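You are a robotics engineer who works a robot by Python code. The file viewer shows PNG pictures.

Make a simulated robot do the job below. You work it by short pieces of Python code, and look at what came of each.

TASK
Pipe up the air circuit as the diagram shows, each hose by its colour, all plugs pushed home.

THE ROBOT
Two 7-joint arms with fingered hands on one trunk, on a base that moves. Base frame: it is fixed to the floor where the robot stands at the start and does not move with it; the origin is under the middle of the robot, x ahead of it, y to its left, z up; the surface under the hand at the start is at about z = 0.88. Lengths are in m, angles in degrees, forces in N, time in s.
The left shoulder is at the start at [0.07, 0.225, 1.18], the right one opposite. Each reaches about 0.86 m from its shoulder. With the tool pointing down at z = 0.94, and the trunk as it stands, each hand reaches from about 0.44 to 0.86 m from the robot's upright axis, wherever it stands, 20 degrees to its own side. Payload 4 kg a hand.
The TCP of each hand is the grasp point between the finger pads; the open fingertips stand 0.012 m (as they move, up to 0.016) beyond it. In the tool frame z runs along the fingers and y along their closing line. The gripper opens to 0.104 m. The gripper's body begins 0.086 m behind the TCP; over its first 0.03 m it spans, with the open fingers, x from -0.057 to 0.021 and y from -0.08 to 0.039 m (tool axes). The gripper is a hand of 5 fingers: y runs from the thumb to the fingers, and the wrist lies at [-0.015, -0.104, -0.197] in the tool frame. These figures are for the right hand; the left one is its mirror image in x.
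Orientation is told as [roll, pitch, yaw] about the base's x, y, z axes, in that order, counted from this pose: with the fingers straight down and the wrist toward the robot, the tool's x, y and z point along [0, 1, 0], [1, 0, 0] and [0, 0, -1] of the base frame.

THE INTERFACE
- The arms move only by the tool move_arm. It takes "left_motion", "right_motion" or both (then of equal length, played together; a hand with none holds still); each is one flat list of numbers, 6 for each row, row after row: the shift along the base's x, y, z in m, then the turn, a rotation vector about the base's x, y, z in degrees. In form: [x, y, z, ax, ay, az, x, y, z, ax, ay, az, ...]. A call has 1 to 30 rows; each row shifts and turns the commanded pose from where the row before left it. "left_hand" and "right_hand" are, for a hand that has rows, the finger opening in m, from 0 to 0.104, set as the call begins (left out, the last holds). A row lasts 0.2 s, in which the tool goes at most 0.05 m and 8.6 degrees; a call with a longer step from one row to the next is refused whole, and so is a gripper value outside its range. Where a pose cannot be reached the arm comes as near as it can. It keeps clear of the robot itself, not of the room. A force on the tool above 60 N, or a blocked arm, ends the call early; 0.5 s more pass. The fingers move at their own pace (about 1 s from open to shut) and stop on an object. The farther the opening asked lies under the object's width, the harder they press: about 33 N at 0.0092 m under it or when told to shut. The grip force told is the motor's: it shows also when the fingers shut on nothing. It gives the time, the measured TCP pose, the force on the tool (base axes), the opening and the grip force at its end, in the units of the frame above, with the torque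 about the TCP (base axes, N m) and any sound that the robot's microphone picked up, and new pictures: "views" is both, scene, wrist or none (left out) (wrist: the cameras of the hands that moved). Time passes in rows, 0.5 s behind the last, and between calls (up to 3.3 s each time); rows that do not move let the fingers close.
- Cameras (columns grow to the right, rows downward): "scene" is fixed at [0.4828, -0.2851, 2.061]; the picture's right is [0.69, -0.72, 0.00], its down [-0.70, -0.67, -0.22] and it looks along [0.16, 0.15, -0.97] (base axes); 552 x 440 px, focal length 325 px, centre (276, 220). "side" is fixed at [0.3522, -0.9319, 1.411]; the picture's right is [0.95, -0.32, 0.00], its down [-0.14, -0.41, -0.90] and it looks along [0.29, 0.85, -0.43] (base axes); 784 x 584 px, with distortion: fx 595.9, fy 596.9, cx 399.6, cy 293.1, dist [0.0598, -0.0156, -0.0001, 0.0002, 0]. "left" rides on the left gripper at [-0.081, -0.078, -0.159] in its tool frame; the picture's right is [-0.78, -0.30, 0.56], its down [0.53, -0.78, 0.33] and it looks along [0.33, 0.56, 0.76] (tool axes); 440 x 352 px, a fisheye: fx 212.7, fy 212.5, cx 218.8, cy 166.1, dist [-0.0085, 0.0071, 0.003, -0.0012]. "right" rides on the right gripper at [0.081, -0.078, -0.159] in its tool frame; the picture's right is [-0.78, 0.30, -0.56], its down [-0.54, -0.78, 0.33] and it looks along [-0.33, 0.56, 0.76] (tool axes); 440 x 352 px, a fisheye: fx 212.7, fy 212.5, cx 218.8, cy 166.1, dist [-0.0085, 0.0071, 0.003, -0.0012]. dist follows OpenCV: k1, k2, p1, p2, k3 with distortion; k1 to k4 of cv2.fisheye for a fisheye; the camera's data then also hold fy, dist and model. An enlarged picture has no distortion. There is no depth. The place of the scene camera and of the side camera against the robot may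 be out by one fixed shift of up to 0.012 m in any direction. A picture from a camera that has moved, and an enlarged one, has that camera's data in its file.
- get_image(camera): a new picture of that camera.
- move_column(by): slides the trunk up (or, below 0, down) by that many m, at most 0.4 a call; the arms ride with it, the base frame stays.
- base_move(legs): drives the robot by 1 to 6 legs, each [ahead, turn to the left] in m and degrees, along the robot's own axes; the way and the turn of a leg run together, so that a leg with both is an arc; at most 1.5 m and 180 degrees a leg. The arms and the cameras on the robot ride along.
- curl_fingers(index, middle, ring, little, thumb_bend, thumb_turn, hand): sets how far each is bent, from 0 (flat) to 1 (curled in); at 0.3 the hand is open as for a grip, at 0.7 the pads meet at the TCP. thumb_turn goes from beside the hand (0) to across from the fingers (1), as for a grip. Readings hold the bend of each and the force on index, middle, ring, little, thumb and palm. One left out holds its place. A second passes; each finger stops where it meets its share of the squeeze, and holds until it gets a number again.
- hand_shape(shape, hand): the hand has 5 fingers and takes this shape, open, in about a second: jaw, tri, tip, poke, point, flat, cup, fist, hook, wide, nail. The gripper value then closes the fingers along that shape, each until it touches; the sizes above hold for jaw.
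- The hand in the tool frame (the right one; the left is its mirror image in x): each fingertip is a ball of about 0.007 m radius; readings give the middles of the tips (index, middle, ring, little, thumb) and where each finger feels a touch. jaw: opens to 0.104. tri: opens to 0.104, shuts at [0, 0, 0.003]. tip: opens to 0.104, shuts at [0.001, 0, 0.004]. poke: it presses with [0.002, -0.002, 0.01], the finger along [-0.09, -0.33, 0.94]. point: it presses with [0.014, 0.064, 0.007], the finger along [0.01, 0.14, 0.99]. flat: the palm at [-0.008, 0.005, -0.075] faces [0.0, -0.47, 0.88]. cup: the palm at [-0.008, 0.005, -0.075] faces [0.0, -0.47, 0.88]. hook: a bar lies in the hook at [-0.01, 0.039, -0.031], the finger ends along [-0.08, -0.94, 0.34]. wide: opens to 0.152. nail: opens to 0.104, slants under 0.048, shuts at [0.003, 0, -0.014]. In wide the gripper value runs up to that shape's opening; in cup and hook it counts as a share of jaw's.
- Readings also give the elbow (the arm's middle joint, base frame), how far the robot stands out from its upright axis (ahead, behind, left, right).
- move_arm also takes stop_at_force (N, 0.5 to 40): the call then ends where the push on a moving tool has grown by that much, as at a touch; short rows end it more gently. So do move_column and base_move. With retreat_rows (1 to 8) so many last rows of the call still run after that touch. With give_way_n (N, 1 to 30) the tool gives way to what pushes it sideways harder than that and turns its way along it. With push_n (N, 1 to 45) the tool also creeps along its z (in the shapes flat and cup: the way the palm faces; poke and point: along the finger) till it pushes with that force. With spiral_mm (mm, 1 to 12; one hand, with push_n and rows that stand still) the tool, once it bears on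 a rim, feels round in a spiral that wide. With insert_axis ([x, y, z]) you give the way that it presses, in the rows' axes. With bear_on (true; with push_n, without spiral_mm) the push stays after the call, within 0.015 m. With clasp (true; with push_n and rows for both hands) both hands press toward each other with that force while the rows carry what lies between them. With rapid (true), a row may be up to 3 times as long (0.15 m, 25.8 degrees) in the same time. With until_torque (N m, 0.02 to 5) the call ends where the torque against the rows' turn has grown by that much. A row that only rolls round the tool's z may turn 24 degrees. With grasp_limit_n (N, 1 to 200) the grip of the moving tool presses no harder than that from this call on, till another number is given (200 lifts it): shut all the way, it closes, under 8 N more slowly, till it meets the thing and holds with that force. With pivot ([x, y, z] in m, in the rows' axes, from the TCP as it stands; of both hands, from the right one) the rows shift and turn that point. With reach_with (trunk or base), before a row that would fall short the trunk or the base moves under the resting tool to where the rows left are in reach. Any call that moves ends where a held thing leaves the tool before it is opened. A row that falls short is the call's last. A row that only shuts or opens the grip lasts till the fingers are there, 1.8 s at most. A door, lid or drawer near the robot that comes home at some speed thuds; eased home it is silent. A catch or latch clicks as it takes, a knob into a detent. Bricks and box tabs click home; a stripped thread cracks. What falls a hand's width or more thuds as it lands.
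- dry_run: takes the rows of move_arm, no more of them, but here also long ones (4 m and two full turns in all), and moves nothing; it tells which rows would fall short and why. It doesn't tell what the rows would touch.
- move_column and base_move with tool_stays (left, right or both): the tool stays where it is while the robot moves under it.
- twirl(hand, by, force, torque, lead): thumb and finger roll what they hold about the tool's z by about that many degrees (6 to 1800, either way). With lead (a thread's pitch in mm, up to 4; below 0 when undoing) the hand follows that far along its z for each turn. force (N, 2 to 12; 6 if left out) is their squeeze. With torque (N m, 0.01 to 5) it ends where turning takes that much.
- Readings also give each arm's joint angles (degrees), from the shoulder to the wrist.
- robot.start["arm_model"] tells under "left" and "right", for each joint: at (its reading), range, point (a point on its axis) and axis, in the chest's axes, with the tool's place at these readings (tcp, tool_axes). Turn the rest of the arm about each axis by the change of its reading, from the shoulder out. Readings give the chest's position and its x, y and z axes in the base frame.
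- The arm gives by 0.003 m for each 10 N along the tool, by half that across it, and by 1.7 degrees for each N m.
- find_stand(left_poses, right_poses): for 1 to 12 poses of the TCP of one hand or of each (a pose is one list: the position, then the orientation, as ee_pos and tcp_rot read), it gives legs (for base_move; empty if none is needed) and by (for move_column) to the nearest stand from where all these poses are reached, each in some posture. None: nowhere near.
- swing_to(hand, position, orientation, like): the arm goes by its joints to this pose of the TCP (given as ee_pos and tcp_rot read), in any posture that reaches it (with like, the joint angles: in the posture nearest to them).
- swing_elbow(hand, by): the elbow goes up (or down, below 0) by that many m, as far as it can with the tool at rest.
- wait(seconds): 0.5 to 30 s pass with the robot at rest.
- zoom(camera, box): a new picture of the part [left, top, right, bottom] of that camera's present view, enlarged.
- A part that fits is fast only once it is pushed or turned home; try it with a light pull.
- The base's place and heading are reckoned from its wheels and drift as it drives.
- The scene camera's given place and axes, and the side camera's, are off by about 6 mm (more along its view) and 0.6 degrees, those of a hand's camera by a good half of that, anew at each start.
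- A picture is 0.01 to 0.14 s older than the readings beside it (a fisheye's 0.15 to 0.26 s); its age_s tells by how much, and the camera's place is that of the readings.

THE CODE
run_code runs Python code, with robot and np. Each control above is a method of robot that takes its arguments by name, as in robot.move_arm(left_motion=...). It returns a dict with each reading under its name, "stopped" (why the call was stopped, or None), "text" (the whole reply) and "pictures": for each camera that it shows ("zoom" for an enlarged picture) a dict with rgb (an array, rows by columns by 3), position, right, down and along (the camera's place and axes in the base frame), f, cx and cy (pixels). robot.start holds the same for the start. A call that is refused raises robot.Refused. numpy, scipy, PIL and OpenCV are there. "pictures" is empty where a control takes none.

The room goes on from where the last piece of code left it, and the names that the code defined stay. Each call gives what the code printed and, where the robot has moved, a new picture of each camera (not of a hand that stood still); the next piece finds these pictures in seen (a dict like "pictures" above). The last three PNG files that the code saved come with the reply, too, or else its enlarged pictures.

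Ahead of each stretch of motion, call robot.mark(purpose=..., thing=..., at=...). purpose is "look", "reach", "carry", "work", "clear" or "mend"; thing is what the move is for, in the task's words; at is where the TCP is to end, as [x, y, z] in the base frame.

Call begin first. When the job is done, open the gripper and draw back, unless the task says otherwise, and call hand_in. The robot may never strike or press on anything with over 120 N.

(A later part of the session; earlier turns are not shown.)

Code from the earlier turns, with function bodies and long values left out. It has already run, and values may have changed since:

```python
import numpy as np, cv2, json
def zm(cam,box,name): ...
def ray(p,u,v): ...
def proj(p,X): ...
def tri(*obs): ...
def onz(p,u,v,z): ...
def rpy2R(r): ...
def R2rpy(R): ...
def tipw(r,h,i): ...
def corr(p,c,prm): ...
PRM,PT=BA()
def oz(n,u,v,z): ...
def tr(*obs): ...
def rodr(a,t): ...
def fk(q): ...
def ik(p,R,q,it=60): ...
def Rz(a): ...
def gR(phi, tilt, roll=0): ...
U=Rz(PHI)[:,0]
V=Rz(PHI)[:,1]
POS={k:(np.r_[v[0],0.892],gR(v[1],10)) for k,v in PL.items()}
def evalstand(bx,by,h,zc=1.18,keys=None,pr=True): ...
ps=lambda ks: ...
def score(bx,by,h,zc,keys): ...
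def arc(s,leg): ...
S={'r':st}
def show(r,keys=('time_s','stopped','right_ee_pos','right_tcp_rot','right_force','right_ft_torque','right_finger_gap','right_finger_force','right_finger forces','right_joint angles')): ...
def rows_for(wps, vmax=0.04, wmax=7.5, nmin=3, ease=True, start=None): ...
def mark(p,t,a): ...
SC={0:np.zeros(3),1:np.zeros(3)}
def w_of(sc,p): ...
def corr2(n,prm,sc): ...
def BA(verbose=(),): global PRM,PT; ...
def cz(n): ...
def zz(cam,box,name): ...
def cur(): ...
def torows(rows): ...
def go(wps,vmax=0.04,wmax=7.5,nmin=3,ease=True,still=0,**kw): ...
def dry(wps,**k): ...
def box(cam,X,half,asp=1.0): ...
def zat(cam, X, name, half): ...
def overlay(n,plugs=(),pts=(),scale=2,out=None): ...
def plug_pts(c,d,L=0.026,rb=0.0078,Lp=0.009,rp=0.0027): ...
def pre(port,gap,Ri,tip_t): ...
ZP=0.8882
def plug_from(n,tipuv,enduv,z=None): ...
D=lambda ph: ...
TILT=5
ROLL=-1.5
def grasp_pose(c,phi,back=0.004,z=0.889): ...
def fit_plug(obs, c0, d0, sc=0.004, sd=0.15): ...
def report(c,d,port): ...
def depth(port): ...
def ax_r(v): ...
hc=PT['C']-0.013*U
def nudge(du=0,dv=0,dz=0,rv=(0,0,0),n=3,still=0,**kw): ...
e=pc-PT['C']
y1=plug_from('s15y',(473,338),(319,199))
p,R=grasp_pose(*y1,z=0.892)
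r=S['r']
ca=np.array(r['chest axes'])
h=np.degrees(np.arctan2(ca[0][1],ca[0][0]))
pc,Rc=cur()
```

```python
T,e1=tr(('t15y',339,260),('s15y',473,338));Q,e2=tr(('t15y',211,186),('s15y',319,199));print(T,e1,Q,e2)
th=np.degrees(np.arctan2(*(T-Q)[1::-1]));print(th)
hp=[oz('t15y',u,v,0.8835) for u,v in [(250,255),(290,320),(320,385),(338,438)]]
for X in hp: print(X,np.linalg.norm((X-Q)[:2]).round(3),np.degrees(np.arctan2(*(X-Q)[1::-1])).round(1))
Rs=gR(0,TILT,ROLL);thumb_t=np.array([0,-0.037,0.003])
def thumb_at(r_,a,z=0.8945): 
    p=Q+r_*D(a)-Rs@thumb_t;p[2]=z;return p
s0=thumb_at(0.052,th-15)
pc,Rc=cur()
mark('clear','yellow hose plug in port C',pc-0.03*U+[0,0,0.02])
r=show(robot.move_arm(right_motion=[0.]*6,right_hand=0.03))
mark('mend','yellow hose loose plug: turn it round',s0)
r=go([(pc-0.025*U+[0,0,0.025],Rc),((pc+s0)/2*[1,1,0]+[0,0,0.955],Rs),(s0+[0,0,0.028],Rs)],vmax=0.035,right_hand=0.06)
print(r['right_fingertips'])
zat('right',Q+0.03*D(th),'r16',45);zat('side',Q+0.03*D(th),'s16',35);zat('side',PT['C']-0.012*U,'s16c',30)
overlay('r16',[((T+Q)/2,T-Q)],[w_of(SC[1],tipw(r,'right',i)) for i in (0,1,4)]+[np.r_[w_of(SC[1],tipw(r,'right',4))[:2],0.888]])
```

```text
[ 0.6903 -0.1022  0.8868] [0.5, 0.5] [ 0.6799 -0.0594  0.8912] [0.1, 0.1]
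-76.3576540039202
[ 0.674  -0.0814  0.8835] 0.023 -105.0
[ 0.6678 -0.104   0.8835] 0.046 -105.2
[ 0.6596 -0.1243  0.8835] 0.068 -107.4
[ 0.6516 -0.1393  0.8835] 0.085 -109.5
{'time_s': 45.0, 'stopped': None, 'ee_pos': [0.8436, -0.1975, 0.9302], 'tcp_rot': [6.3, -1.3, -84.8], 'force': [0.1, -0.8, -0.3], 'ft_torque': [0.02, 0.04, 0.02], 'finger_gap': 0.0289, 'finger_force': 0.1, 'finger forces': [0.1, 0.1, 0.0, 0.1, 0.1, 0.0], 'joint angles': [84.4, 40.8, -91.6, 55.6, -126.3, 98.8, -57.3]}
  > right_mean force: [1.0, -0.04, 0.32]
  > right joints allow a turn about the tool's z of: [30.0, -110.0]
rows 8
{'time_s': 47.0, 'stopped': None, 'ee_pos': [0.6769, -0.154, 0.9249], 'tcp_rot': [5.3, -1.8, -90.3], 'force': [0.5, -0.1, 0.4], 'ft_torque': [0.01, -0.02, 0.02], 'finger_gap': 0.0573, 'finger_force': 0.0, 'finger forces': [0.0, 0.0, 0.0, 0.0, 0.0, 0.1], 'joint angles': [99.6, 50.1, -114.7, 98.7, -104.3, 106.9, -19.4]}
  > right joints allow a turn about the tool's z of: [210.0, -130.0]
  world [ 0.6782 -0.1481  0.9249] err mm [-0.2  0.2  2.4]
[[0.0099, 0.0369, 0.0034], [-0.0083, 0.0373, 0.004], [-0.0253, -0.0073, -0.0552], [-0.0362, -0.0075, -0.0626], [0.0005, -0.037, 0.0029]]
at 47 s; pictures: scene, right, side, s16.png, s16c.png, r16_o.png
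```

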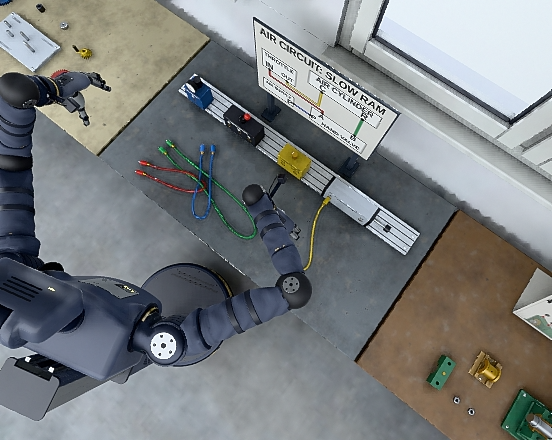

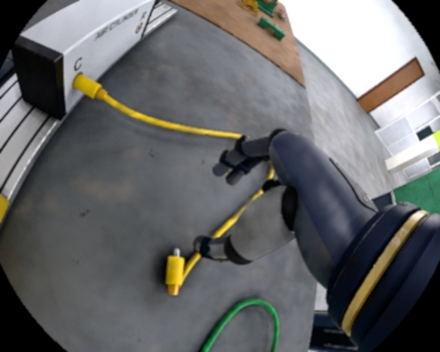

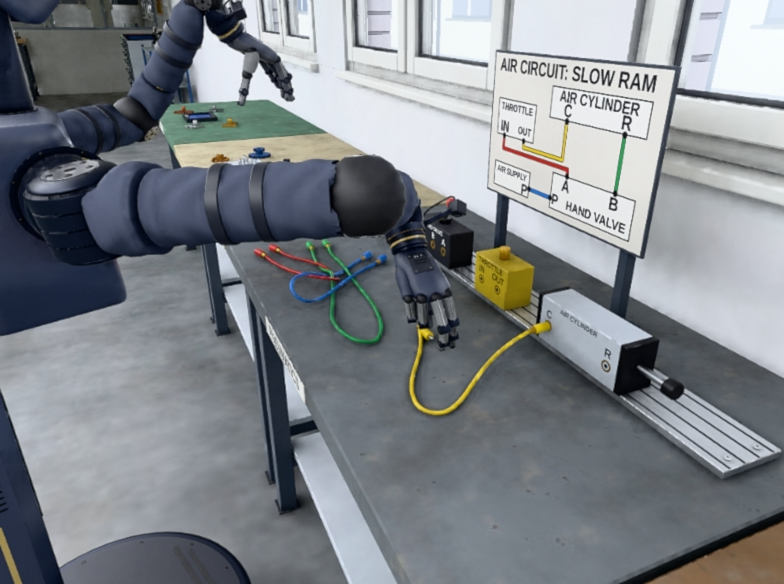

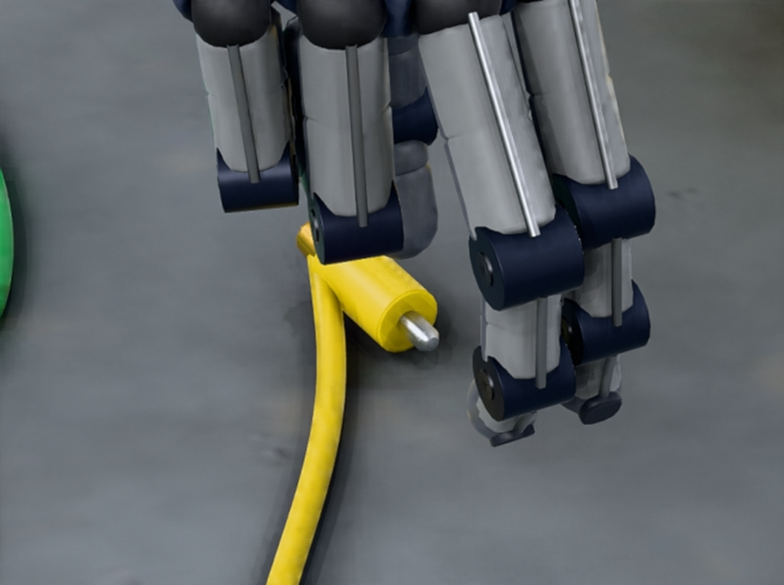

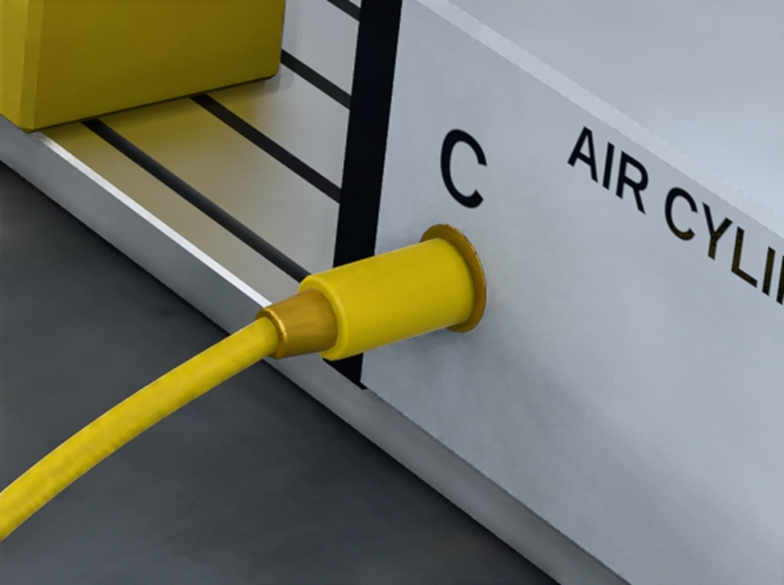

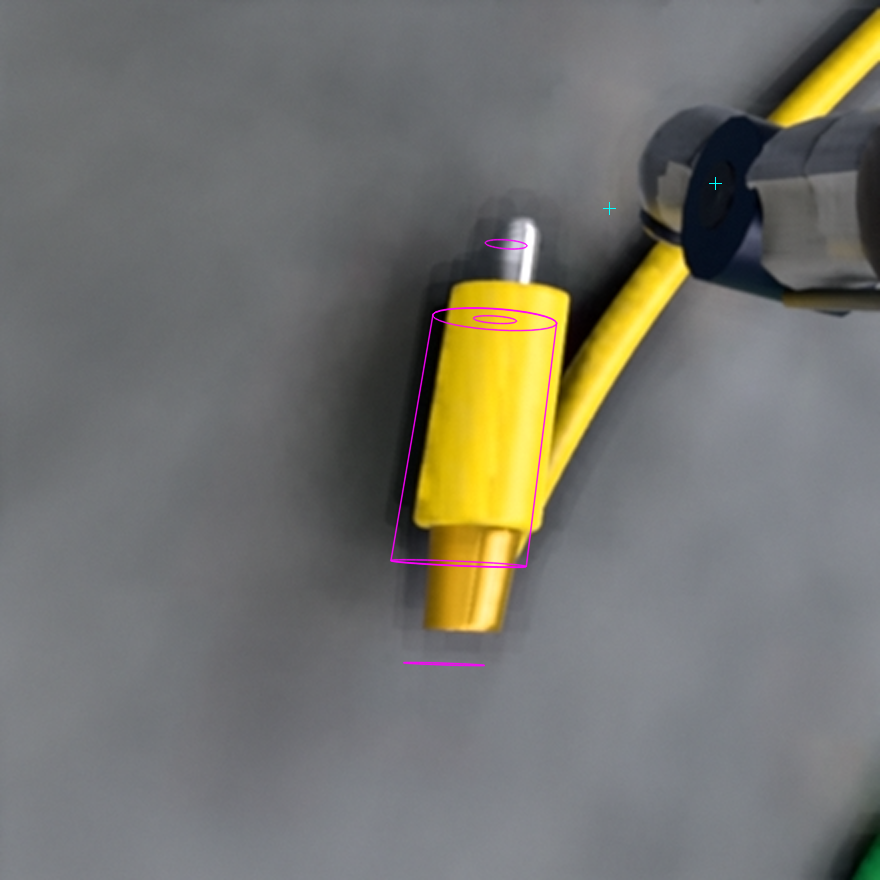

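```python
T=oz('r16',261,110,0.8868);Q=oz('r16',232,315,0.8912);th=np.degrees(np.arctan2(*(T-Q)[1::-1]));print(T,Q,th)
pc,Rc=cur()
w=[thumb_at(0.0505,th-14,0.905),thumb_at(0.049,th-13,0.8945),thumb_at(0.042,th-5),thumb_at(0.035,th+10),thumb_at(0.033,th+30),thumb_at(0.033,th+50)]
print(pc,w[0])
mark('mend','yellow hose loose plug: turn it round',w[-1])
r=go([(x,Rs) for x in w],vmax=0.011)
cg=Q+0.0225*D(2)
p,R=grasp_pose(cg,2)
pc,Rc=cur()
mark('reach','yellow hose second plug',p)
r=go([(pc+[0,-0.002,0.024],Rs),(p+[0,0,0.034],R)],vmax=0.02,right_hand=0.034)
zat('right',cg,'r17',40);zat('side',cg,'s17',35)
```

```text
[ 0.6894 -0.1056  0.8868] [ 0.6789 -0.0626  0.8912] -76.25517438158366
[ 0.6782 -0.1481  0.9249] [ 0.6784 -0.15    0.905 ]
rows 9
{'time_s': 49.1, 'stopped': None, 'ee_pos': [0.7071, -0.1186, 0.8937], 'tcp_rot': [4.7, -1.4, -90.3], 'force': [0.3, 0.8, -1.0], 'ft_torque': [-0.01, -0.01, 0.01], 'finger_gap': 0.0573, 'finger_force': 0.1, 'finger forces': [0.1, 0.0, 0.0, 0.1, 0.2, 0.0], 'joint angles': [94.4, 41.8, -113.7, 86.6, -104.3, 103.3, -21.9]}
  > right joints allow a turn about the tool's z of: [210.0, -130.0]
  world [ 0.7081 -0.1125  0.8937] err mm [-0.2  1.6 -0.8]
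rows 6
{'time_s': 50.7, 'stopped': None, 'ee_pos': [0.6968, -0.0684, 0.9233], 'tcp_rot': [5.1, -1.8, -88.9], 'force': [-1.0, 0.0, 0.6], 'ft_torque': [0.02, 0.02, 0.02], 'finger_gap': 0.0325, 'finger_force': 0.1, 'finger forces': [0.0, 0.0, 0.1, 0.0, 0.0, 0.1], 'joint angles': [99.8, 34.8, -116.3, 86.6, -97.8, 105.1, -18.8]}
  > right joints allow a turn about the tool's z of: [210.0, -140.0]
  world [ 0.6973 -0.0624  0.9233] err mm [-0.  -0.4  0.3]
at 51 s; pictures: scene, right, side, r17.png, s17.png
```

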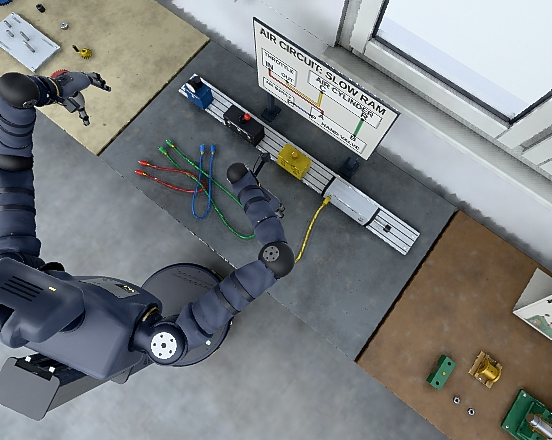

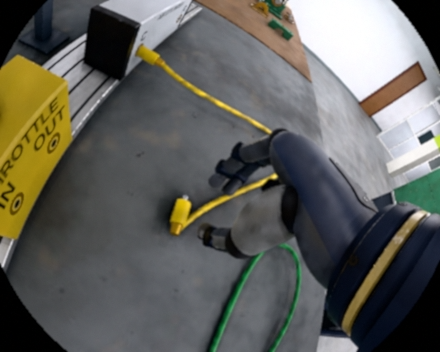

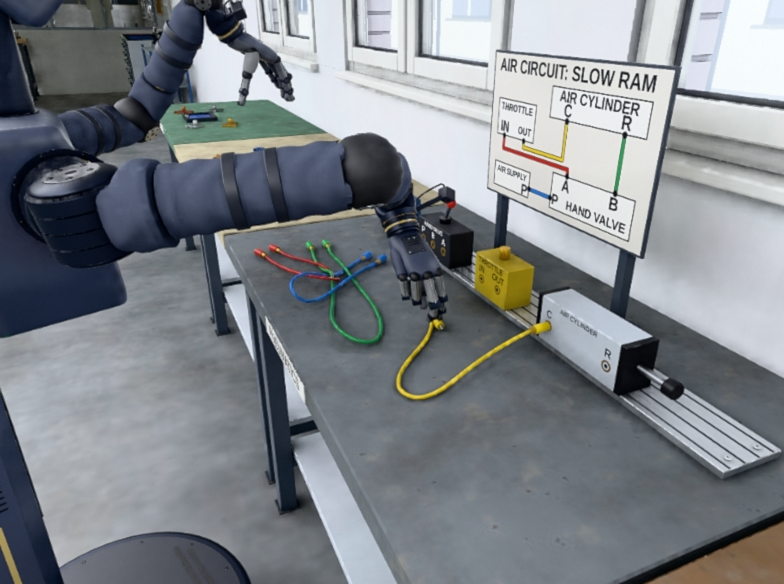

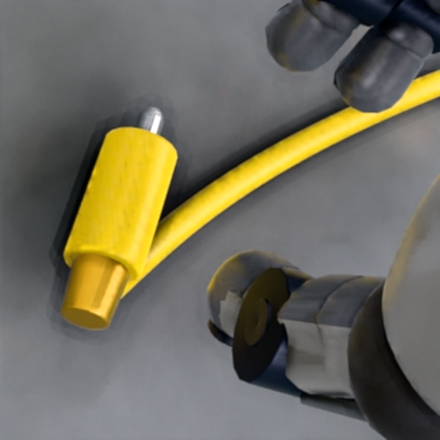

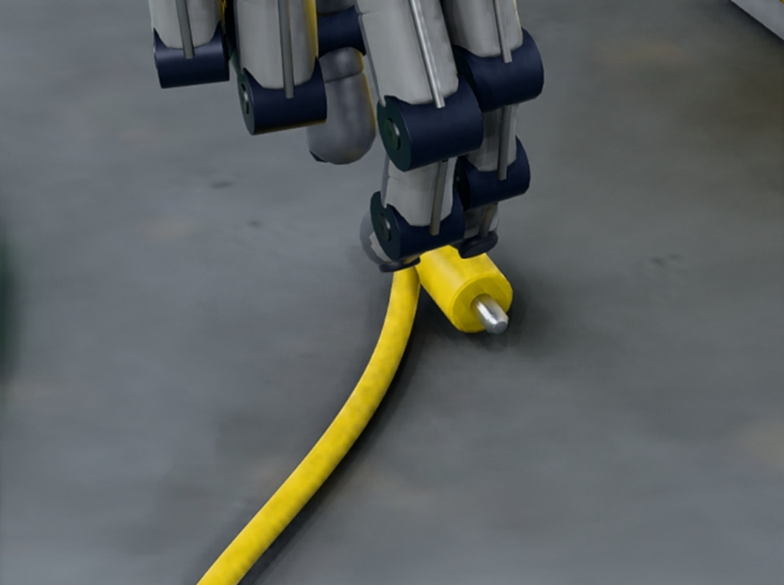

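```python
T=oz('r17',152,110,0.8868);Q=oz('r17',87,316,0.8912);th=np.degrees(np.arctan2(*(T-Q)[1::-1]));print(T,Q,th,np.linalg.norm(T-Q))
print(tr(('r17',152,110),('s17',497,322)))
for u,v in [(135,275),(200,205),(260,168),(330,130),(440,85)]:
    X=oz('r17',u,v,0.8835)-Q;print((X@D(th)*1e3).round(1),(X@D(th-90)*1e3).round(1))
Rl=gR(th+90,0,-1)
pl=np.r_[(Q+0.0185*D(th))[:2],0.8895]
pc,Rc=cur();print(pc,pl)
mark('mend','yellow hose loose plug: turn it round',pl)
r=go([(pl+[0,0,0.026],Rl)],vmax=0.02,right_hand=0.066)
print(r['right_fingertips'])
zat('right',(T+Q)/2,'r18',50)
overlay('r18',[((T+Q)/2,T-Q)],[np.r_[w_of(SC[1],tipw(r,'right',i))[:2],0.888] for i in (0,1,4)])
```

```text
[ 0.7223 -0.0742  0.8868] [ 0.7179 -0.0309  0.8912] -84.16025522687842 0.043681903886930475
(array([ 0.7214, -0.0741,  0.8862]), [0.9, 0.9])
12.1 8.5
30.2 17.1
43.1 27.7
58.6 41.8
83.0 68.3
[ 0.6973 -0.0624  0.9233] [ 0.7198 -0.0493  0.8895]
rows 4
{'time_s': 51.9, 'stopped': None, 'ee_pos': [0.7189, -0.056, 0.9159], 'tcp_rot': [0.0, -0.6, -84.4], 'force': [-0.1, -0.4, -0.6], 'ft_torque': [0.0, 0.0, 0.01], 'finger_gap': 0.0679, 'finger_force': 0.0, 'finger forces': [0.0, 0.1, 0.1, 0.0, 0.0, 0.1], 'joint angles': [97.9, 31.3, -115.7, 77.0, -97.2, 103.3, -30.6]}
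  > right joints allow a turn about the tool's z of: [210.0, -130.0]
  world [ 0.7193 -0.0498  0.9159] err mm [-0.4 -0.4  0.4]
[[0.0079, 0.0388, 0.0053], [-0.0094, 0.0399, 0.0042], [-0.0253, -0.0073, -0.0552], [-0.0372, -0.0076, -0.0617], [0.0001, -0.0412, 0.0031]]
at 52 s; pictures: scene, right, side, r18.png, r18_o.png
```

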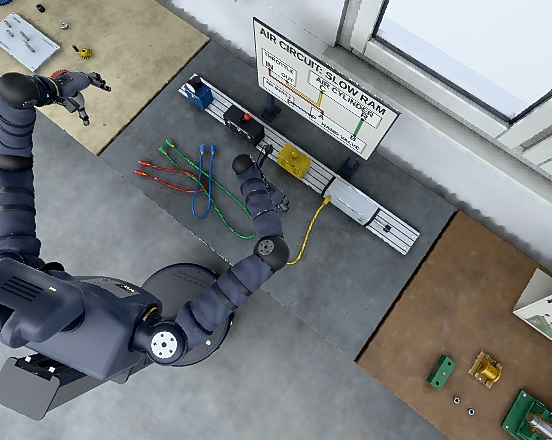

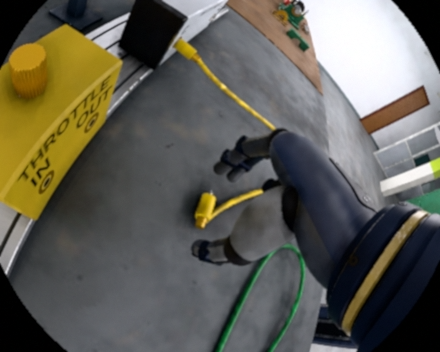

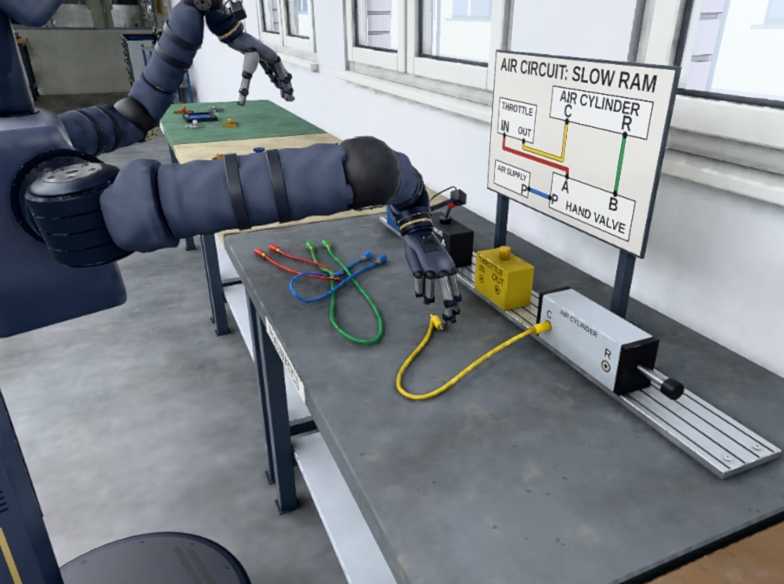

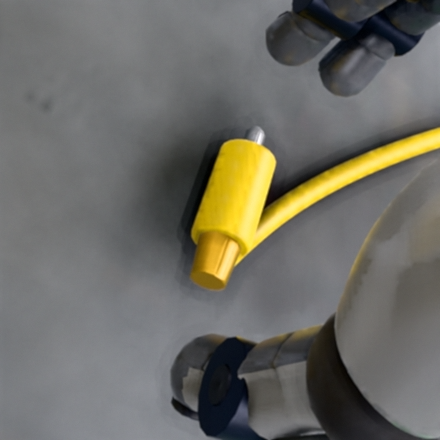

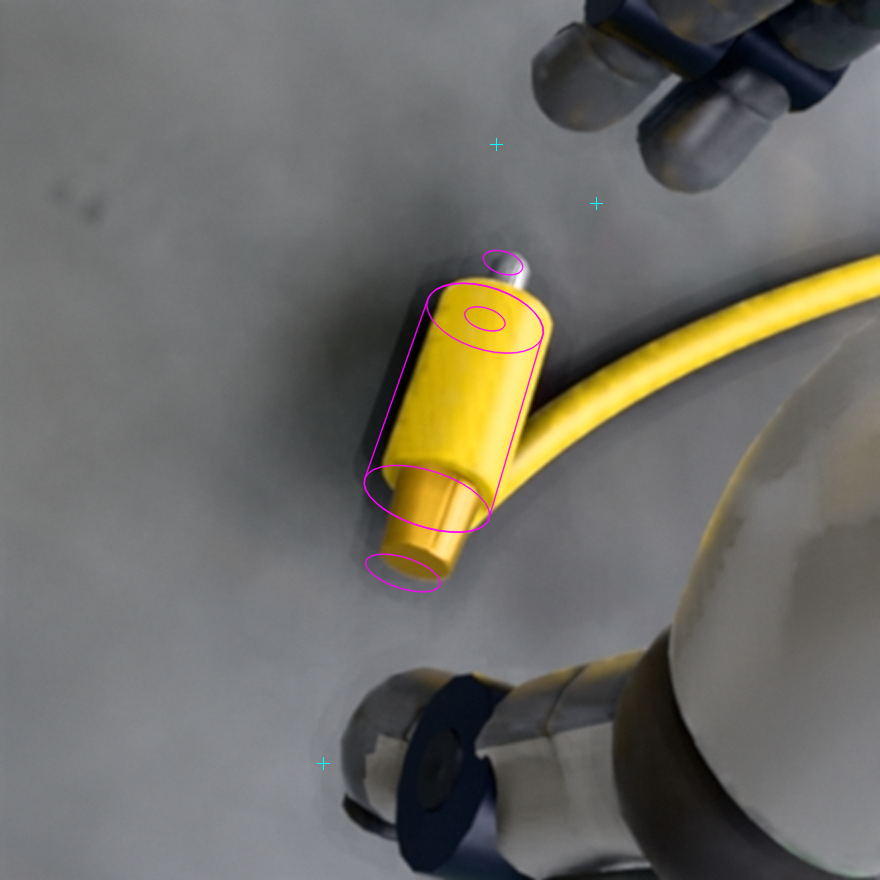

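```python
T=oz('r18',256,130,0.8868);Q=oz('r18',208,281,0.8912);th=np.degrees(np.arctan2(*(T-Q)[1::-1]));print(T,Q,th)
pl=np.r_[(Q+0.0185*D(th))[:2],0.8925]
r=go([(pl+[0,0,0.008],Rl),(pl,Rl)],vmax=0.008,stop_at_force=3)
r=show(robot.move_arm(right_motion=[0.]*6*2,right_hand=0.0,grasp_limit_n=8))
print(r['right_fingertips'])
zat('right',(T+Q)/2,'r19',45);zat('side',(T+Q)/2,'s19',30)
```

```text
[ 0.7213 -0.0755  0.8868] [ 0.7168 -0.0323  0.8912] -84.14863315671256
rows 5
{'time_s': 53.5, 'stopped': None, 'ee_pos': [0.7195, -0.0566, 0.8918], 'tcp_rot': [0.1, -1.3, -84.5], 'force': [-0.6, 0.0, 2.2], 'ft_torque': [0.11, 0.01, -0.03], 'finger_gap': 0.0679, 'finger_force': 0.2, 'finger forces': [0.0, 0.0, 0.1, 0.0, 2.1, 0.0], 'joint angles': [95.5, 30.5, -116.4, 75.7, -98.4, 101.6, -30.0]}
  > right_touch: [-, -, -, -, [0.0042, -0.0473, 0.0113]]
  > right joints allow a turn about the tool's z of: [210.0, -130.0]
  world [ 0.7199 -0.0504  0.8918] err mm [ 1.2  0.3 -0.7]
{'time_s': 55.8, 'stopped': None, 'ee_pos': [0.7194, -0.0561, 0.8917], 'tcp_rot': [0.0, -1.2, -84.5], 'force': [-0.5, 0.9, 2.4], 'ft_torque': [0.03, 0.0, -0.02], 'finger_gap': 0.0273, 'finger_force': 8.1, 'finger forces': [0.1, 0.4, 0.1, 0.1, 2.4, 0.1], 'joint angles': [95.5, 30.5, -116.4, 75.8, -98.4, 101.6, -30.0]}
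  > right_mean force: [-0.13, 0.72, 2.9]
  > right_touch: [-, [-0.0051, 0.0138, 0.005], -, -, [0.003, -0.0303, 0.0108]]
  > right joints allow a turn about the tool's z of: [210.0, -130.0]
[[0.0091, 0.0116, 0.0039], [-0.0083, 0.0175, 0.0035], [-0.0253, -0.007, -0.0562], [-0.0361, -0.0081, -0.0621], [0.0003, -0.0281, 0.0024]]
at 56 s; pictures: scene, right, side, r19.png, s19.png
```

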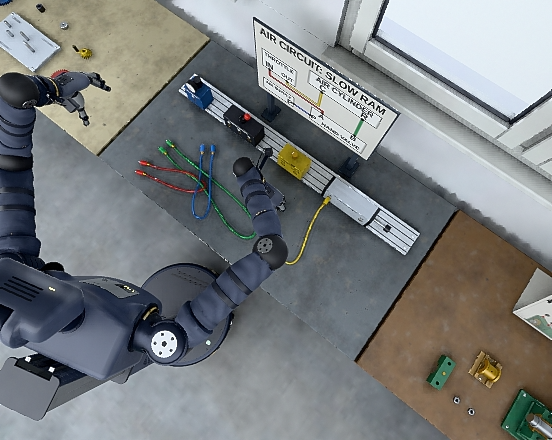

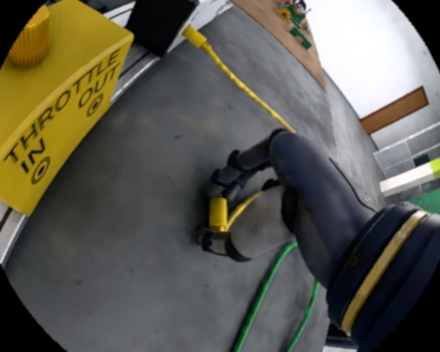

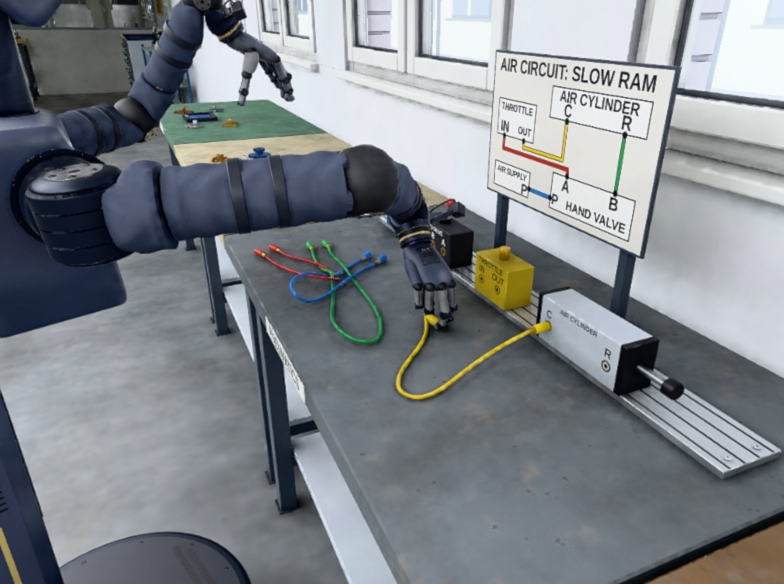

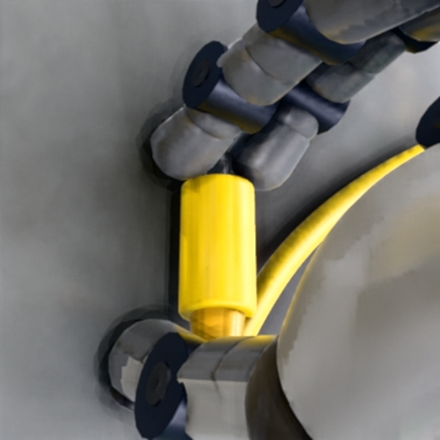

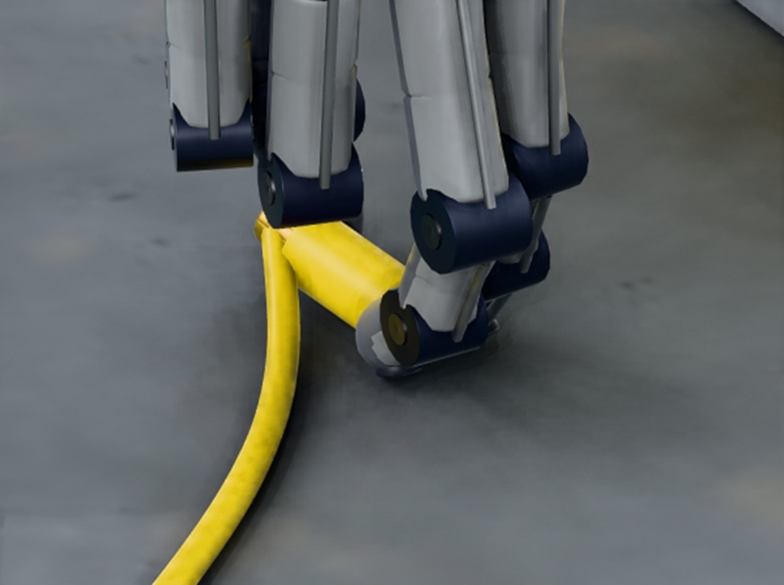

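```python
r=nudge(dz=2.0,rv=(0,0,6),n=2,still=3)
print(r['right_fingertips'])
zat('right',cur()[0],'r20',45);zat('side',cur()[0],'s20',30)
```

```text
{'time_s': 57.4, 'stopped': None, 'ee_pos': [0.7186, -0.0566, 0.8947], 'tcp_rot': [0.0, -1.4, -78.7], 'force': [-0.3, -0.5, 0.6], 'ft_torque': [0.01, 0.04, 0.0], 'finger_gap': 0.0057, 'finger_force': 3.5, 'finger forces': [0.1, 2.5, 0.1, 0.0, 1.8, 0.1], 'joint angles': [96.5, 31.7, -117.1, 79.1, -100.7, 100.1, -33.1]}
  > right_mean force: [0.4, -0.37, -0.13]
  > right_touch: [-, [-0.0086, 0.0027, 0.0047], -, -, [-0.0043, -0.0118, 0.003]]
  > right joints allow a turn about the tool's z of: [220.0, -120.0]
[[0.0081, 0.0019, 0.0042], [-0.0092, 0.0078, 0.0045], [-0.025, -0.0045, -0.0613], [-0.0353, -0.0063, -0.0678], [0.0009, -0.0144, 0.0021]]
at 57 s; pictures: scene, right, side, r20.png, s20.png
```

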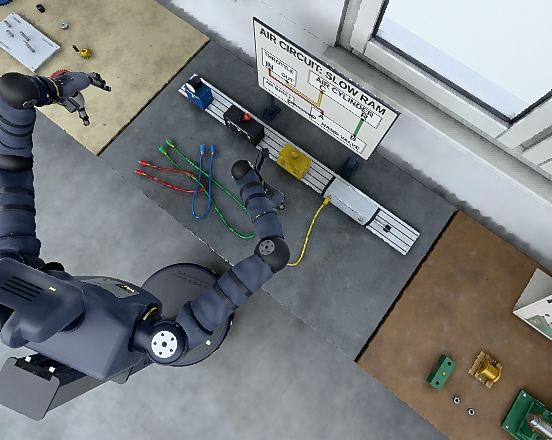

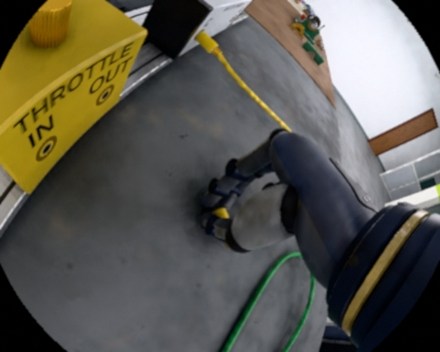

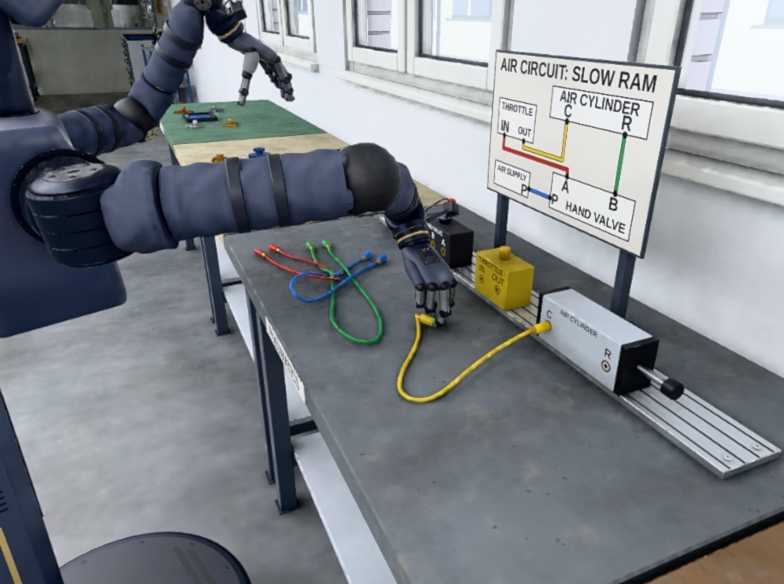

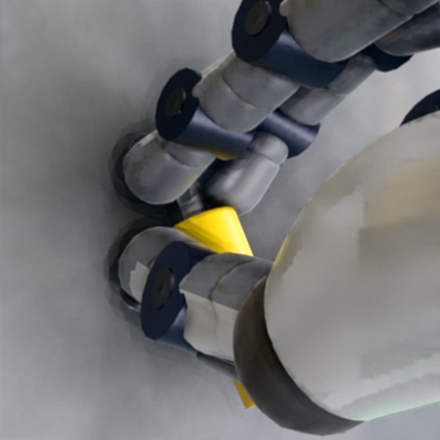

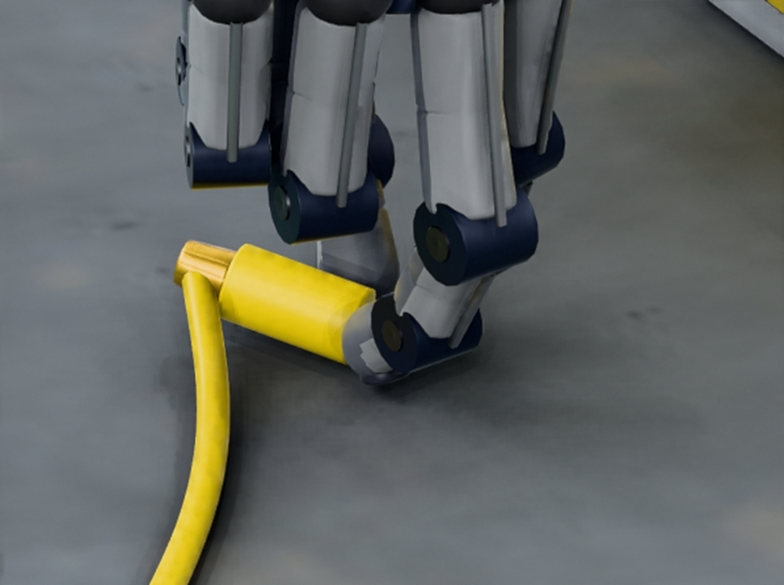

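```python
pc,Rc=cur()
mark('mend','yellow hose loose plug: straighten it',pc+[0.02,0.03,0.035])
r=go([(pc+[0.003,0.004,0.008],Rz(6)@Rc),(pc+[0.016,0.028,0.035],Rz(35)@Rc)],vmax=0.012,wmax=6,still=1)
print(r['right_fingertips'])
zat('right',cur()[0],'r21',55);zat('side',cur()[0]-[0,0,0.01],'s21',40)
```

```text
rows 9
{'time_s': 58.9, 'stopped': 'stopped in row 5 (right hand): the held thing left the tool; the commanded pose is now the measured one', 'ee_pos': [0.7258, -0.0464, 0.9123], 'tcp_rot': [0.1, -1.1, -62.8], 'force': [-0.3, 0.3, -0.1], 'ft_torque': [-0.01, 0.01, -0.01], 'finger_gap': 0.0, 'finger_force': 0.0, 'finger forces': [0.0, 0.0, 0.1, 0.0, 0.1, 0.0], 'joint angles': [99.9, 33.8, -117.9, 85.7, -106.7, 95.9, -43.5]}
  > right joints allow a turn about the tool's z of: [240.0, -110.0]
  > stopped in row 5 (right hand): the held thing left the tool; the commanded pose is now the measured one
  world [ 0.7261 -0.0401  0.9123] err mm [ -8.9 -17.7 -17.4]
[[0.0079, 0.003, 0.0038], [-0.0091, 0.0032, 0.0024], [-0.0252, -0.0071, -0.0555], [-0.0363, -0.0092, -0.0626], [-0.0001, -0.0096, 0.0032]]
at 59 s; pictures: scene, right, side, r21.png, s21.png
```

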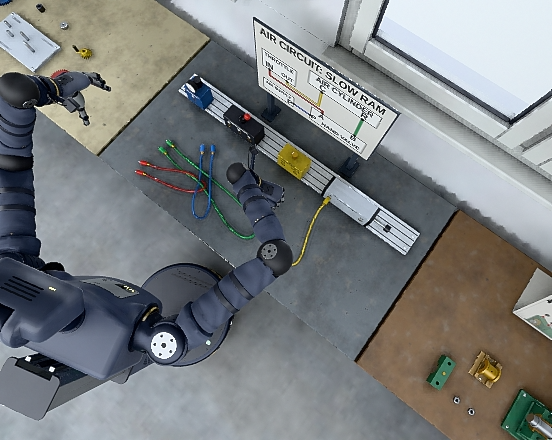

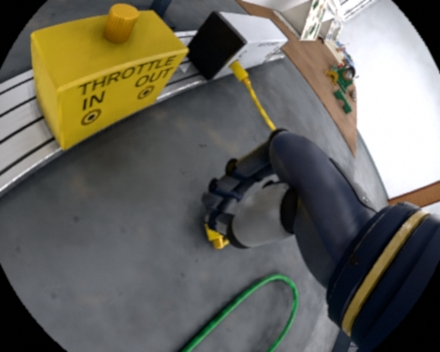

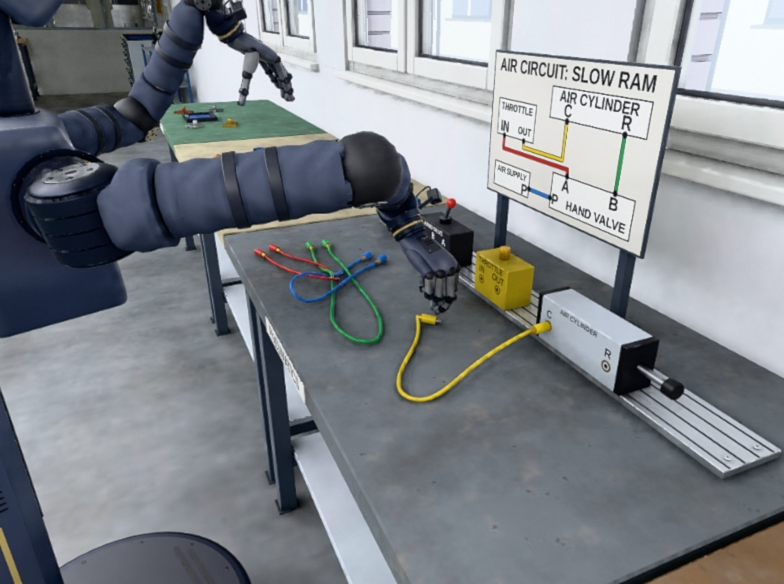

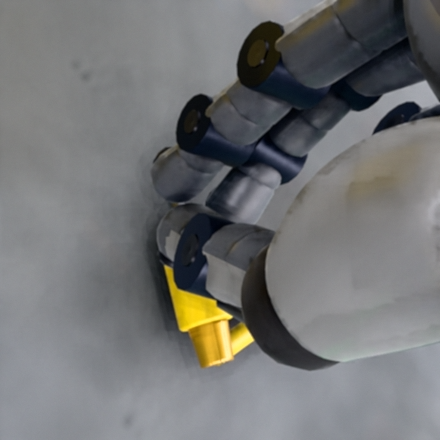

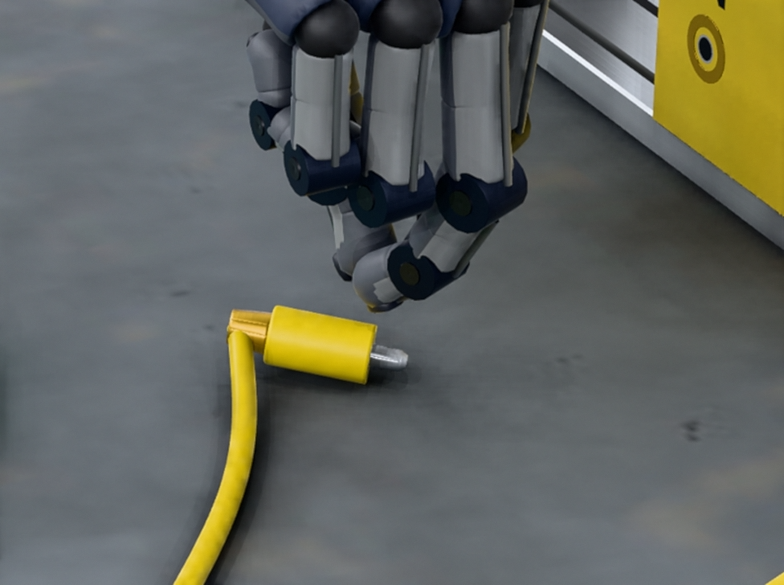

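```python
Qs,e=tr(('s21',230,326),('r21',217,364));print(Qs,e)
Ts=oz('s21',408,359,0.8875);Qs2=oz('s21',230,326,0.889);print(Ts,Qs2,np.linalg.norm(Ts-Qs2))
th=np.degrees(np.arctan2(*(Ts-Qs2)[1::-1]));print(th)
for u,v in [(242,370),(243,420),(232,490),(190,580)]:
    X=oz('s21',u,v,0.884)-Qs2;print((X@D(th)*1e3).round(1),(X@D(th-90)*1e3).round(1))
Q=oz('r21',217,364,0.889);print(Q)
p=np.r_[(Q+0.0185*D(th))[:2],0.8895];R=gR(th+22,TILT,ROLL)
mark('reach','yellow hose second plug',p)
r=go([(p+[0,0,0.026],R)],vmax=0.02,right_hand=0.034)
zat('right',p,'r22',40);zat('side',p,'s22',30)
```

```text
[ 0.6894 -0.026   0.8918] [1.2, 1.2]
[ 0.7272 -0.0485  0.8875] [ 0.6903 -0.0202  0.889 ] 0.04656674859131079
-37.54541520634597
7.1 12.5
15.0 37.0
22.8 70.5
26.0 112.9
[ 0.6894 -0.0279  0.889 ]
rows 8
{'time_s': 60.9, 'stopped': None, 'ee_pos': [0.7051, -0.0448, 0.9155], 'tcp_rot': [5.0, -1.7, -106.2], 'force': [0.0, 0.2, -0.7], 'ft_torque': [-0.02, 0.0, -0.01], 'finger_gap': 0.0329, 'finger_force': 0.2, 'finger forces': [0.0, 0.0, 0.0, 0.1, 0.0, 0.1], 'joint angles': [96.2, 26.8, -115.3, 70.5, -88.6, 108.1, -10.1]}
  > right joints allow a turn about the tool's z of: [190.0, -150.0]
  world [ 0.7054 -0.0387  0.9155] err mm [1.3 0.5 0. ]
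at 61 s; pictures: scene, right, side, r22.png, s22.png
```

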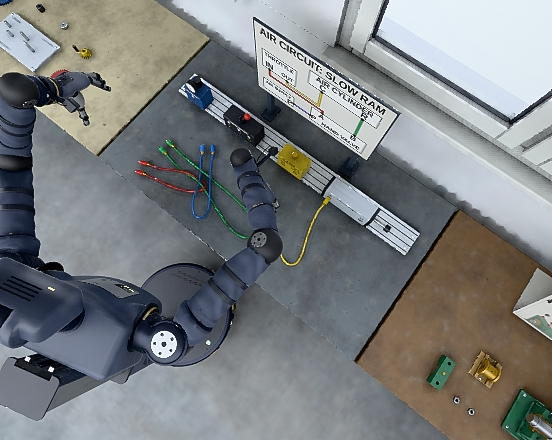

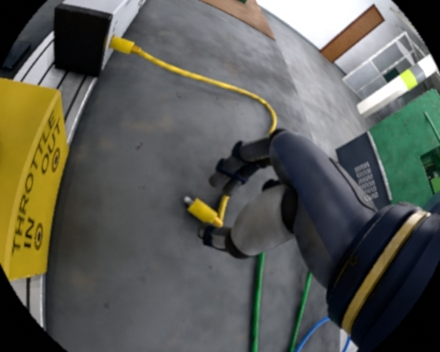

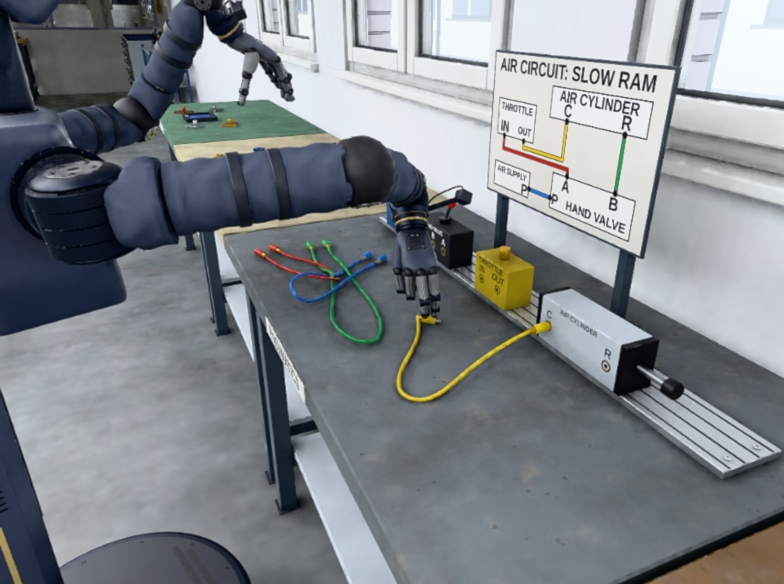

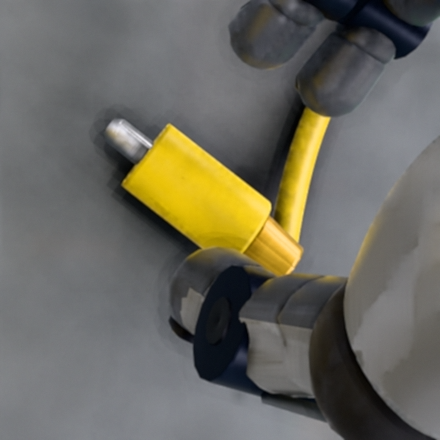

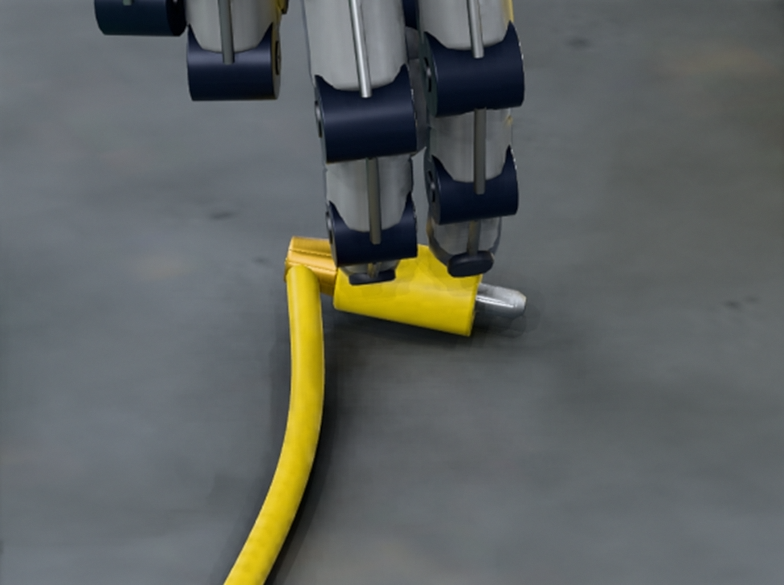

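```python
y1=plug_from('r22',(111,126),(292,263))
Q=oz('r22',292,263,ZP);th=y1[1]
for u,v in [(288,230),(297,175),(315,120)]:
    X=oz('r22',u,v,0.884)-Q;print('hose',(X@D(th)*1e3).round(1),(X@D(th-90)*1e3).round(1))
r=S['r']
for i in (0,1,4):
    X=w_of(SC[1],tipw(r,'right',i))-Q;print(i,(X@D(th)*1e3).round(1),(X@D(th-90)*1e3).round(1))
overlay('r22',[(y1[0],D(y1[1]))],[np.r_[w_of(SC[1],tipw(r,'right',i))[:2],0.888] for i in (0,1,4)])
```

```text
plug [ 0.7083 -0.0413  0.8882] phi -25.1 len 0.0461
hose 2.3 7.5
hose 6.0 19.1
hose 8.0 32.9
0 31.6 21.3
1 15.5 23.7
4 16.2 -25.6
at 61 s; pictures: r22_o.png
```

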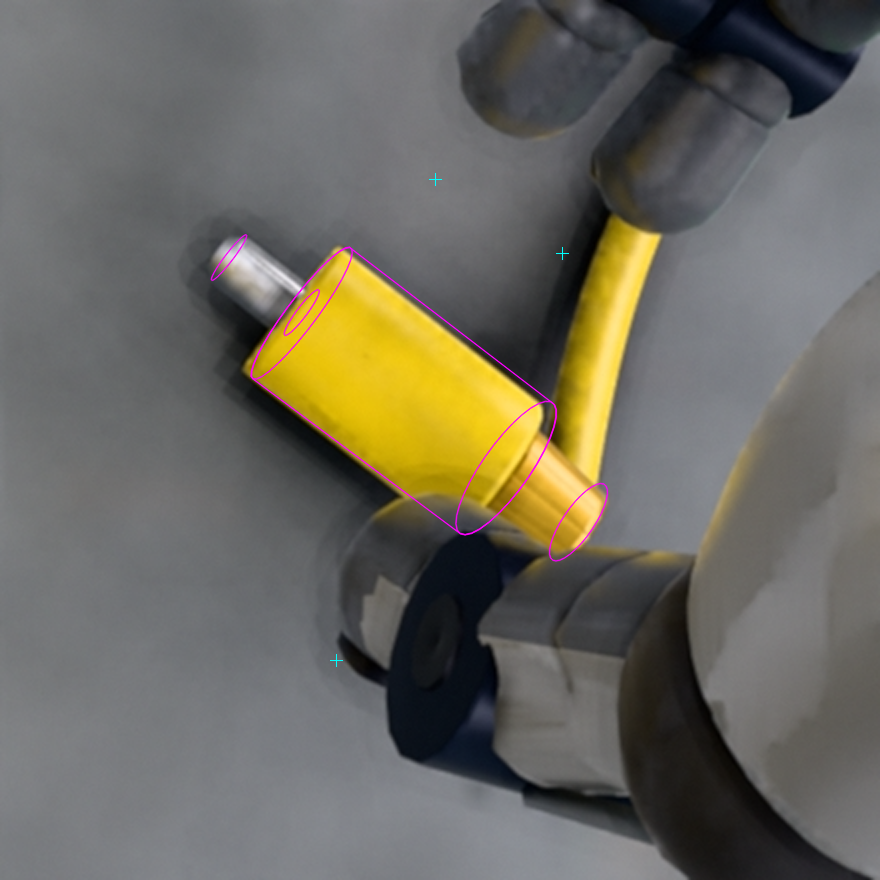

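```python
p=np.r_[(y1[0]-0.0037*D(th))[:2],0.892];R=gR(th+17,TILT,ROLL)
r=go([(p+[0,0,0.009],R),(p,R)],vmax=0.008,stop_at_force=2.5)
r=show(robot.move_arm(right_motion=[0.]*6*3,right_hand=0.0,grasp_limit_n=12))
print(r['right_fingertips'])
zz('right',[172,170,242,240],'r23');zat('side',p,'s23',30)
```

```text
rows 5
{'time_s': 62.4, 'stopped': None, 'ee_pos': [0.7029, -0.0457, 0.8927], 'tcp_rot': [5.1, -1.5, -98.9], 'force': [-0.9, -0.7, 0.9], 'ft_torque': [-0.03, 0.01, -0.02], 'finger_gap': 0.033, 'finger_force': 0.1, 'finger forces': [0.1, 0.5, 0.0, 0.0, 0.0, 0.1], 'joint angles': [95.0, 27.8, -116.7, 74.5, -92.8, 104.1, -13.2]}
  > right_touch: [-, [-0.0128, 0.0222, 0.0122], -, -, -]
  > right joints allow a turn about the tool's z of: [190.0, -140.0]
  world [ 0.7032 -0.0396  0.8927] err mm [-1.7  0.1  0.7]
{'time_s': 64.1, 'stopped': None, 'ee_pos': [0.703, -0.0456, 0.8929], 'tcp_rot': [5.2, -1.5, -98.8], 'force': [0.0, 0.5, 0.4], 'ft_torque': [-0.02, 0.0, 0.04], 'finger_gap': 0.0114, 'finger_force': 11.8, 'finger forces': [4.6, 6.2, 0.0, 0.0, 10.4, 0.1], 'joint angles': [95.0, 27.8, -116.7, 74.5, -92.8, 104.1, -13.2]}
  > right_mean force: [0.13, -0.17, 0.48]
  > right_touch: [[0.0091, 0.01, 0.0051], [-0.0077, 0.0054, 0.0037], -, -, [-0.0008, -0.0082, 0.0027]]
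  > right joints allow a turn about the tool's z of: [190.0, -140.0]
[[0.009, 0.014, 0.0043], [-0.0091, 0.0098, 0.0041], [-0.0239, -0.0069, -0.0594], [-0.0354, -0.0078, -0.0654], [0.0002, -0.0127, 0.0032]]
at 64 s; pictures: scene, right, side, r23.png, s23.png
```

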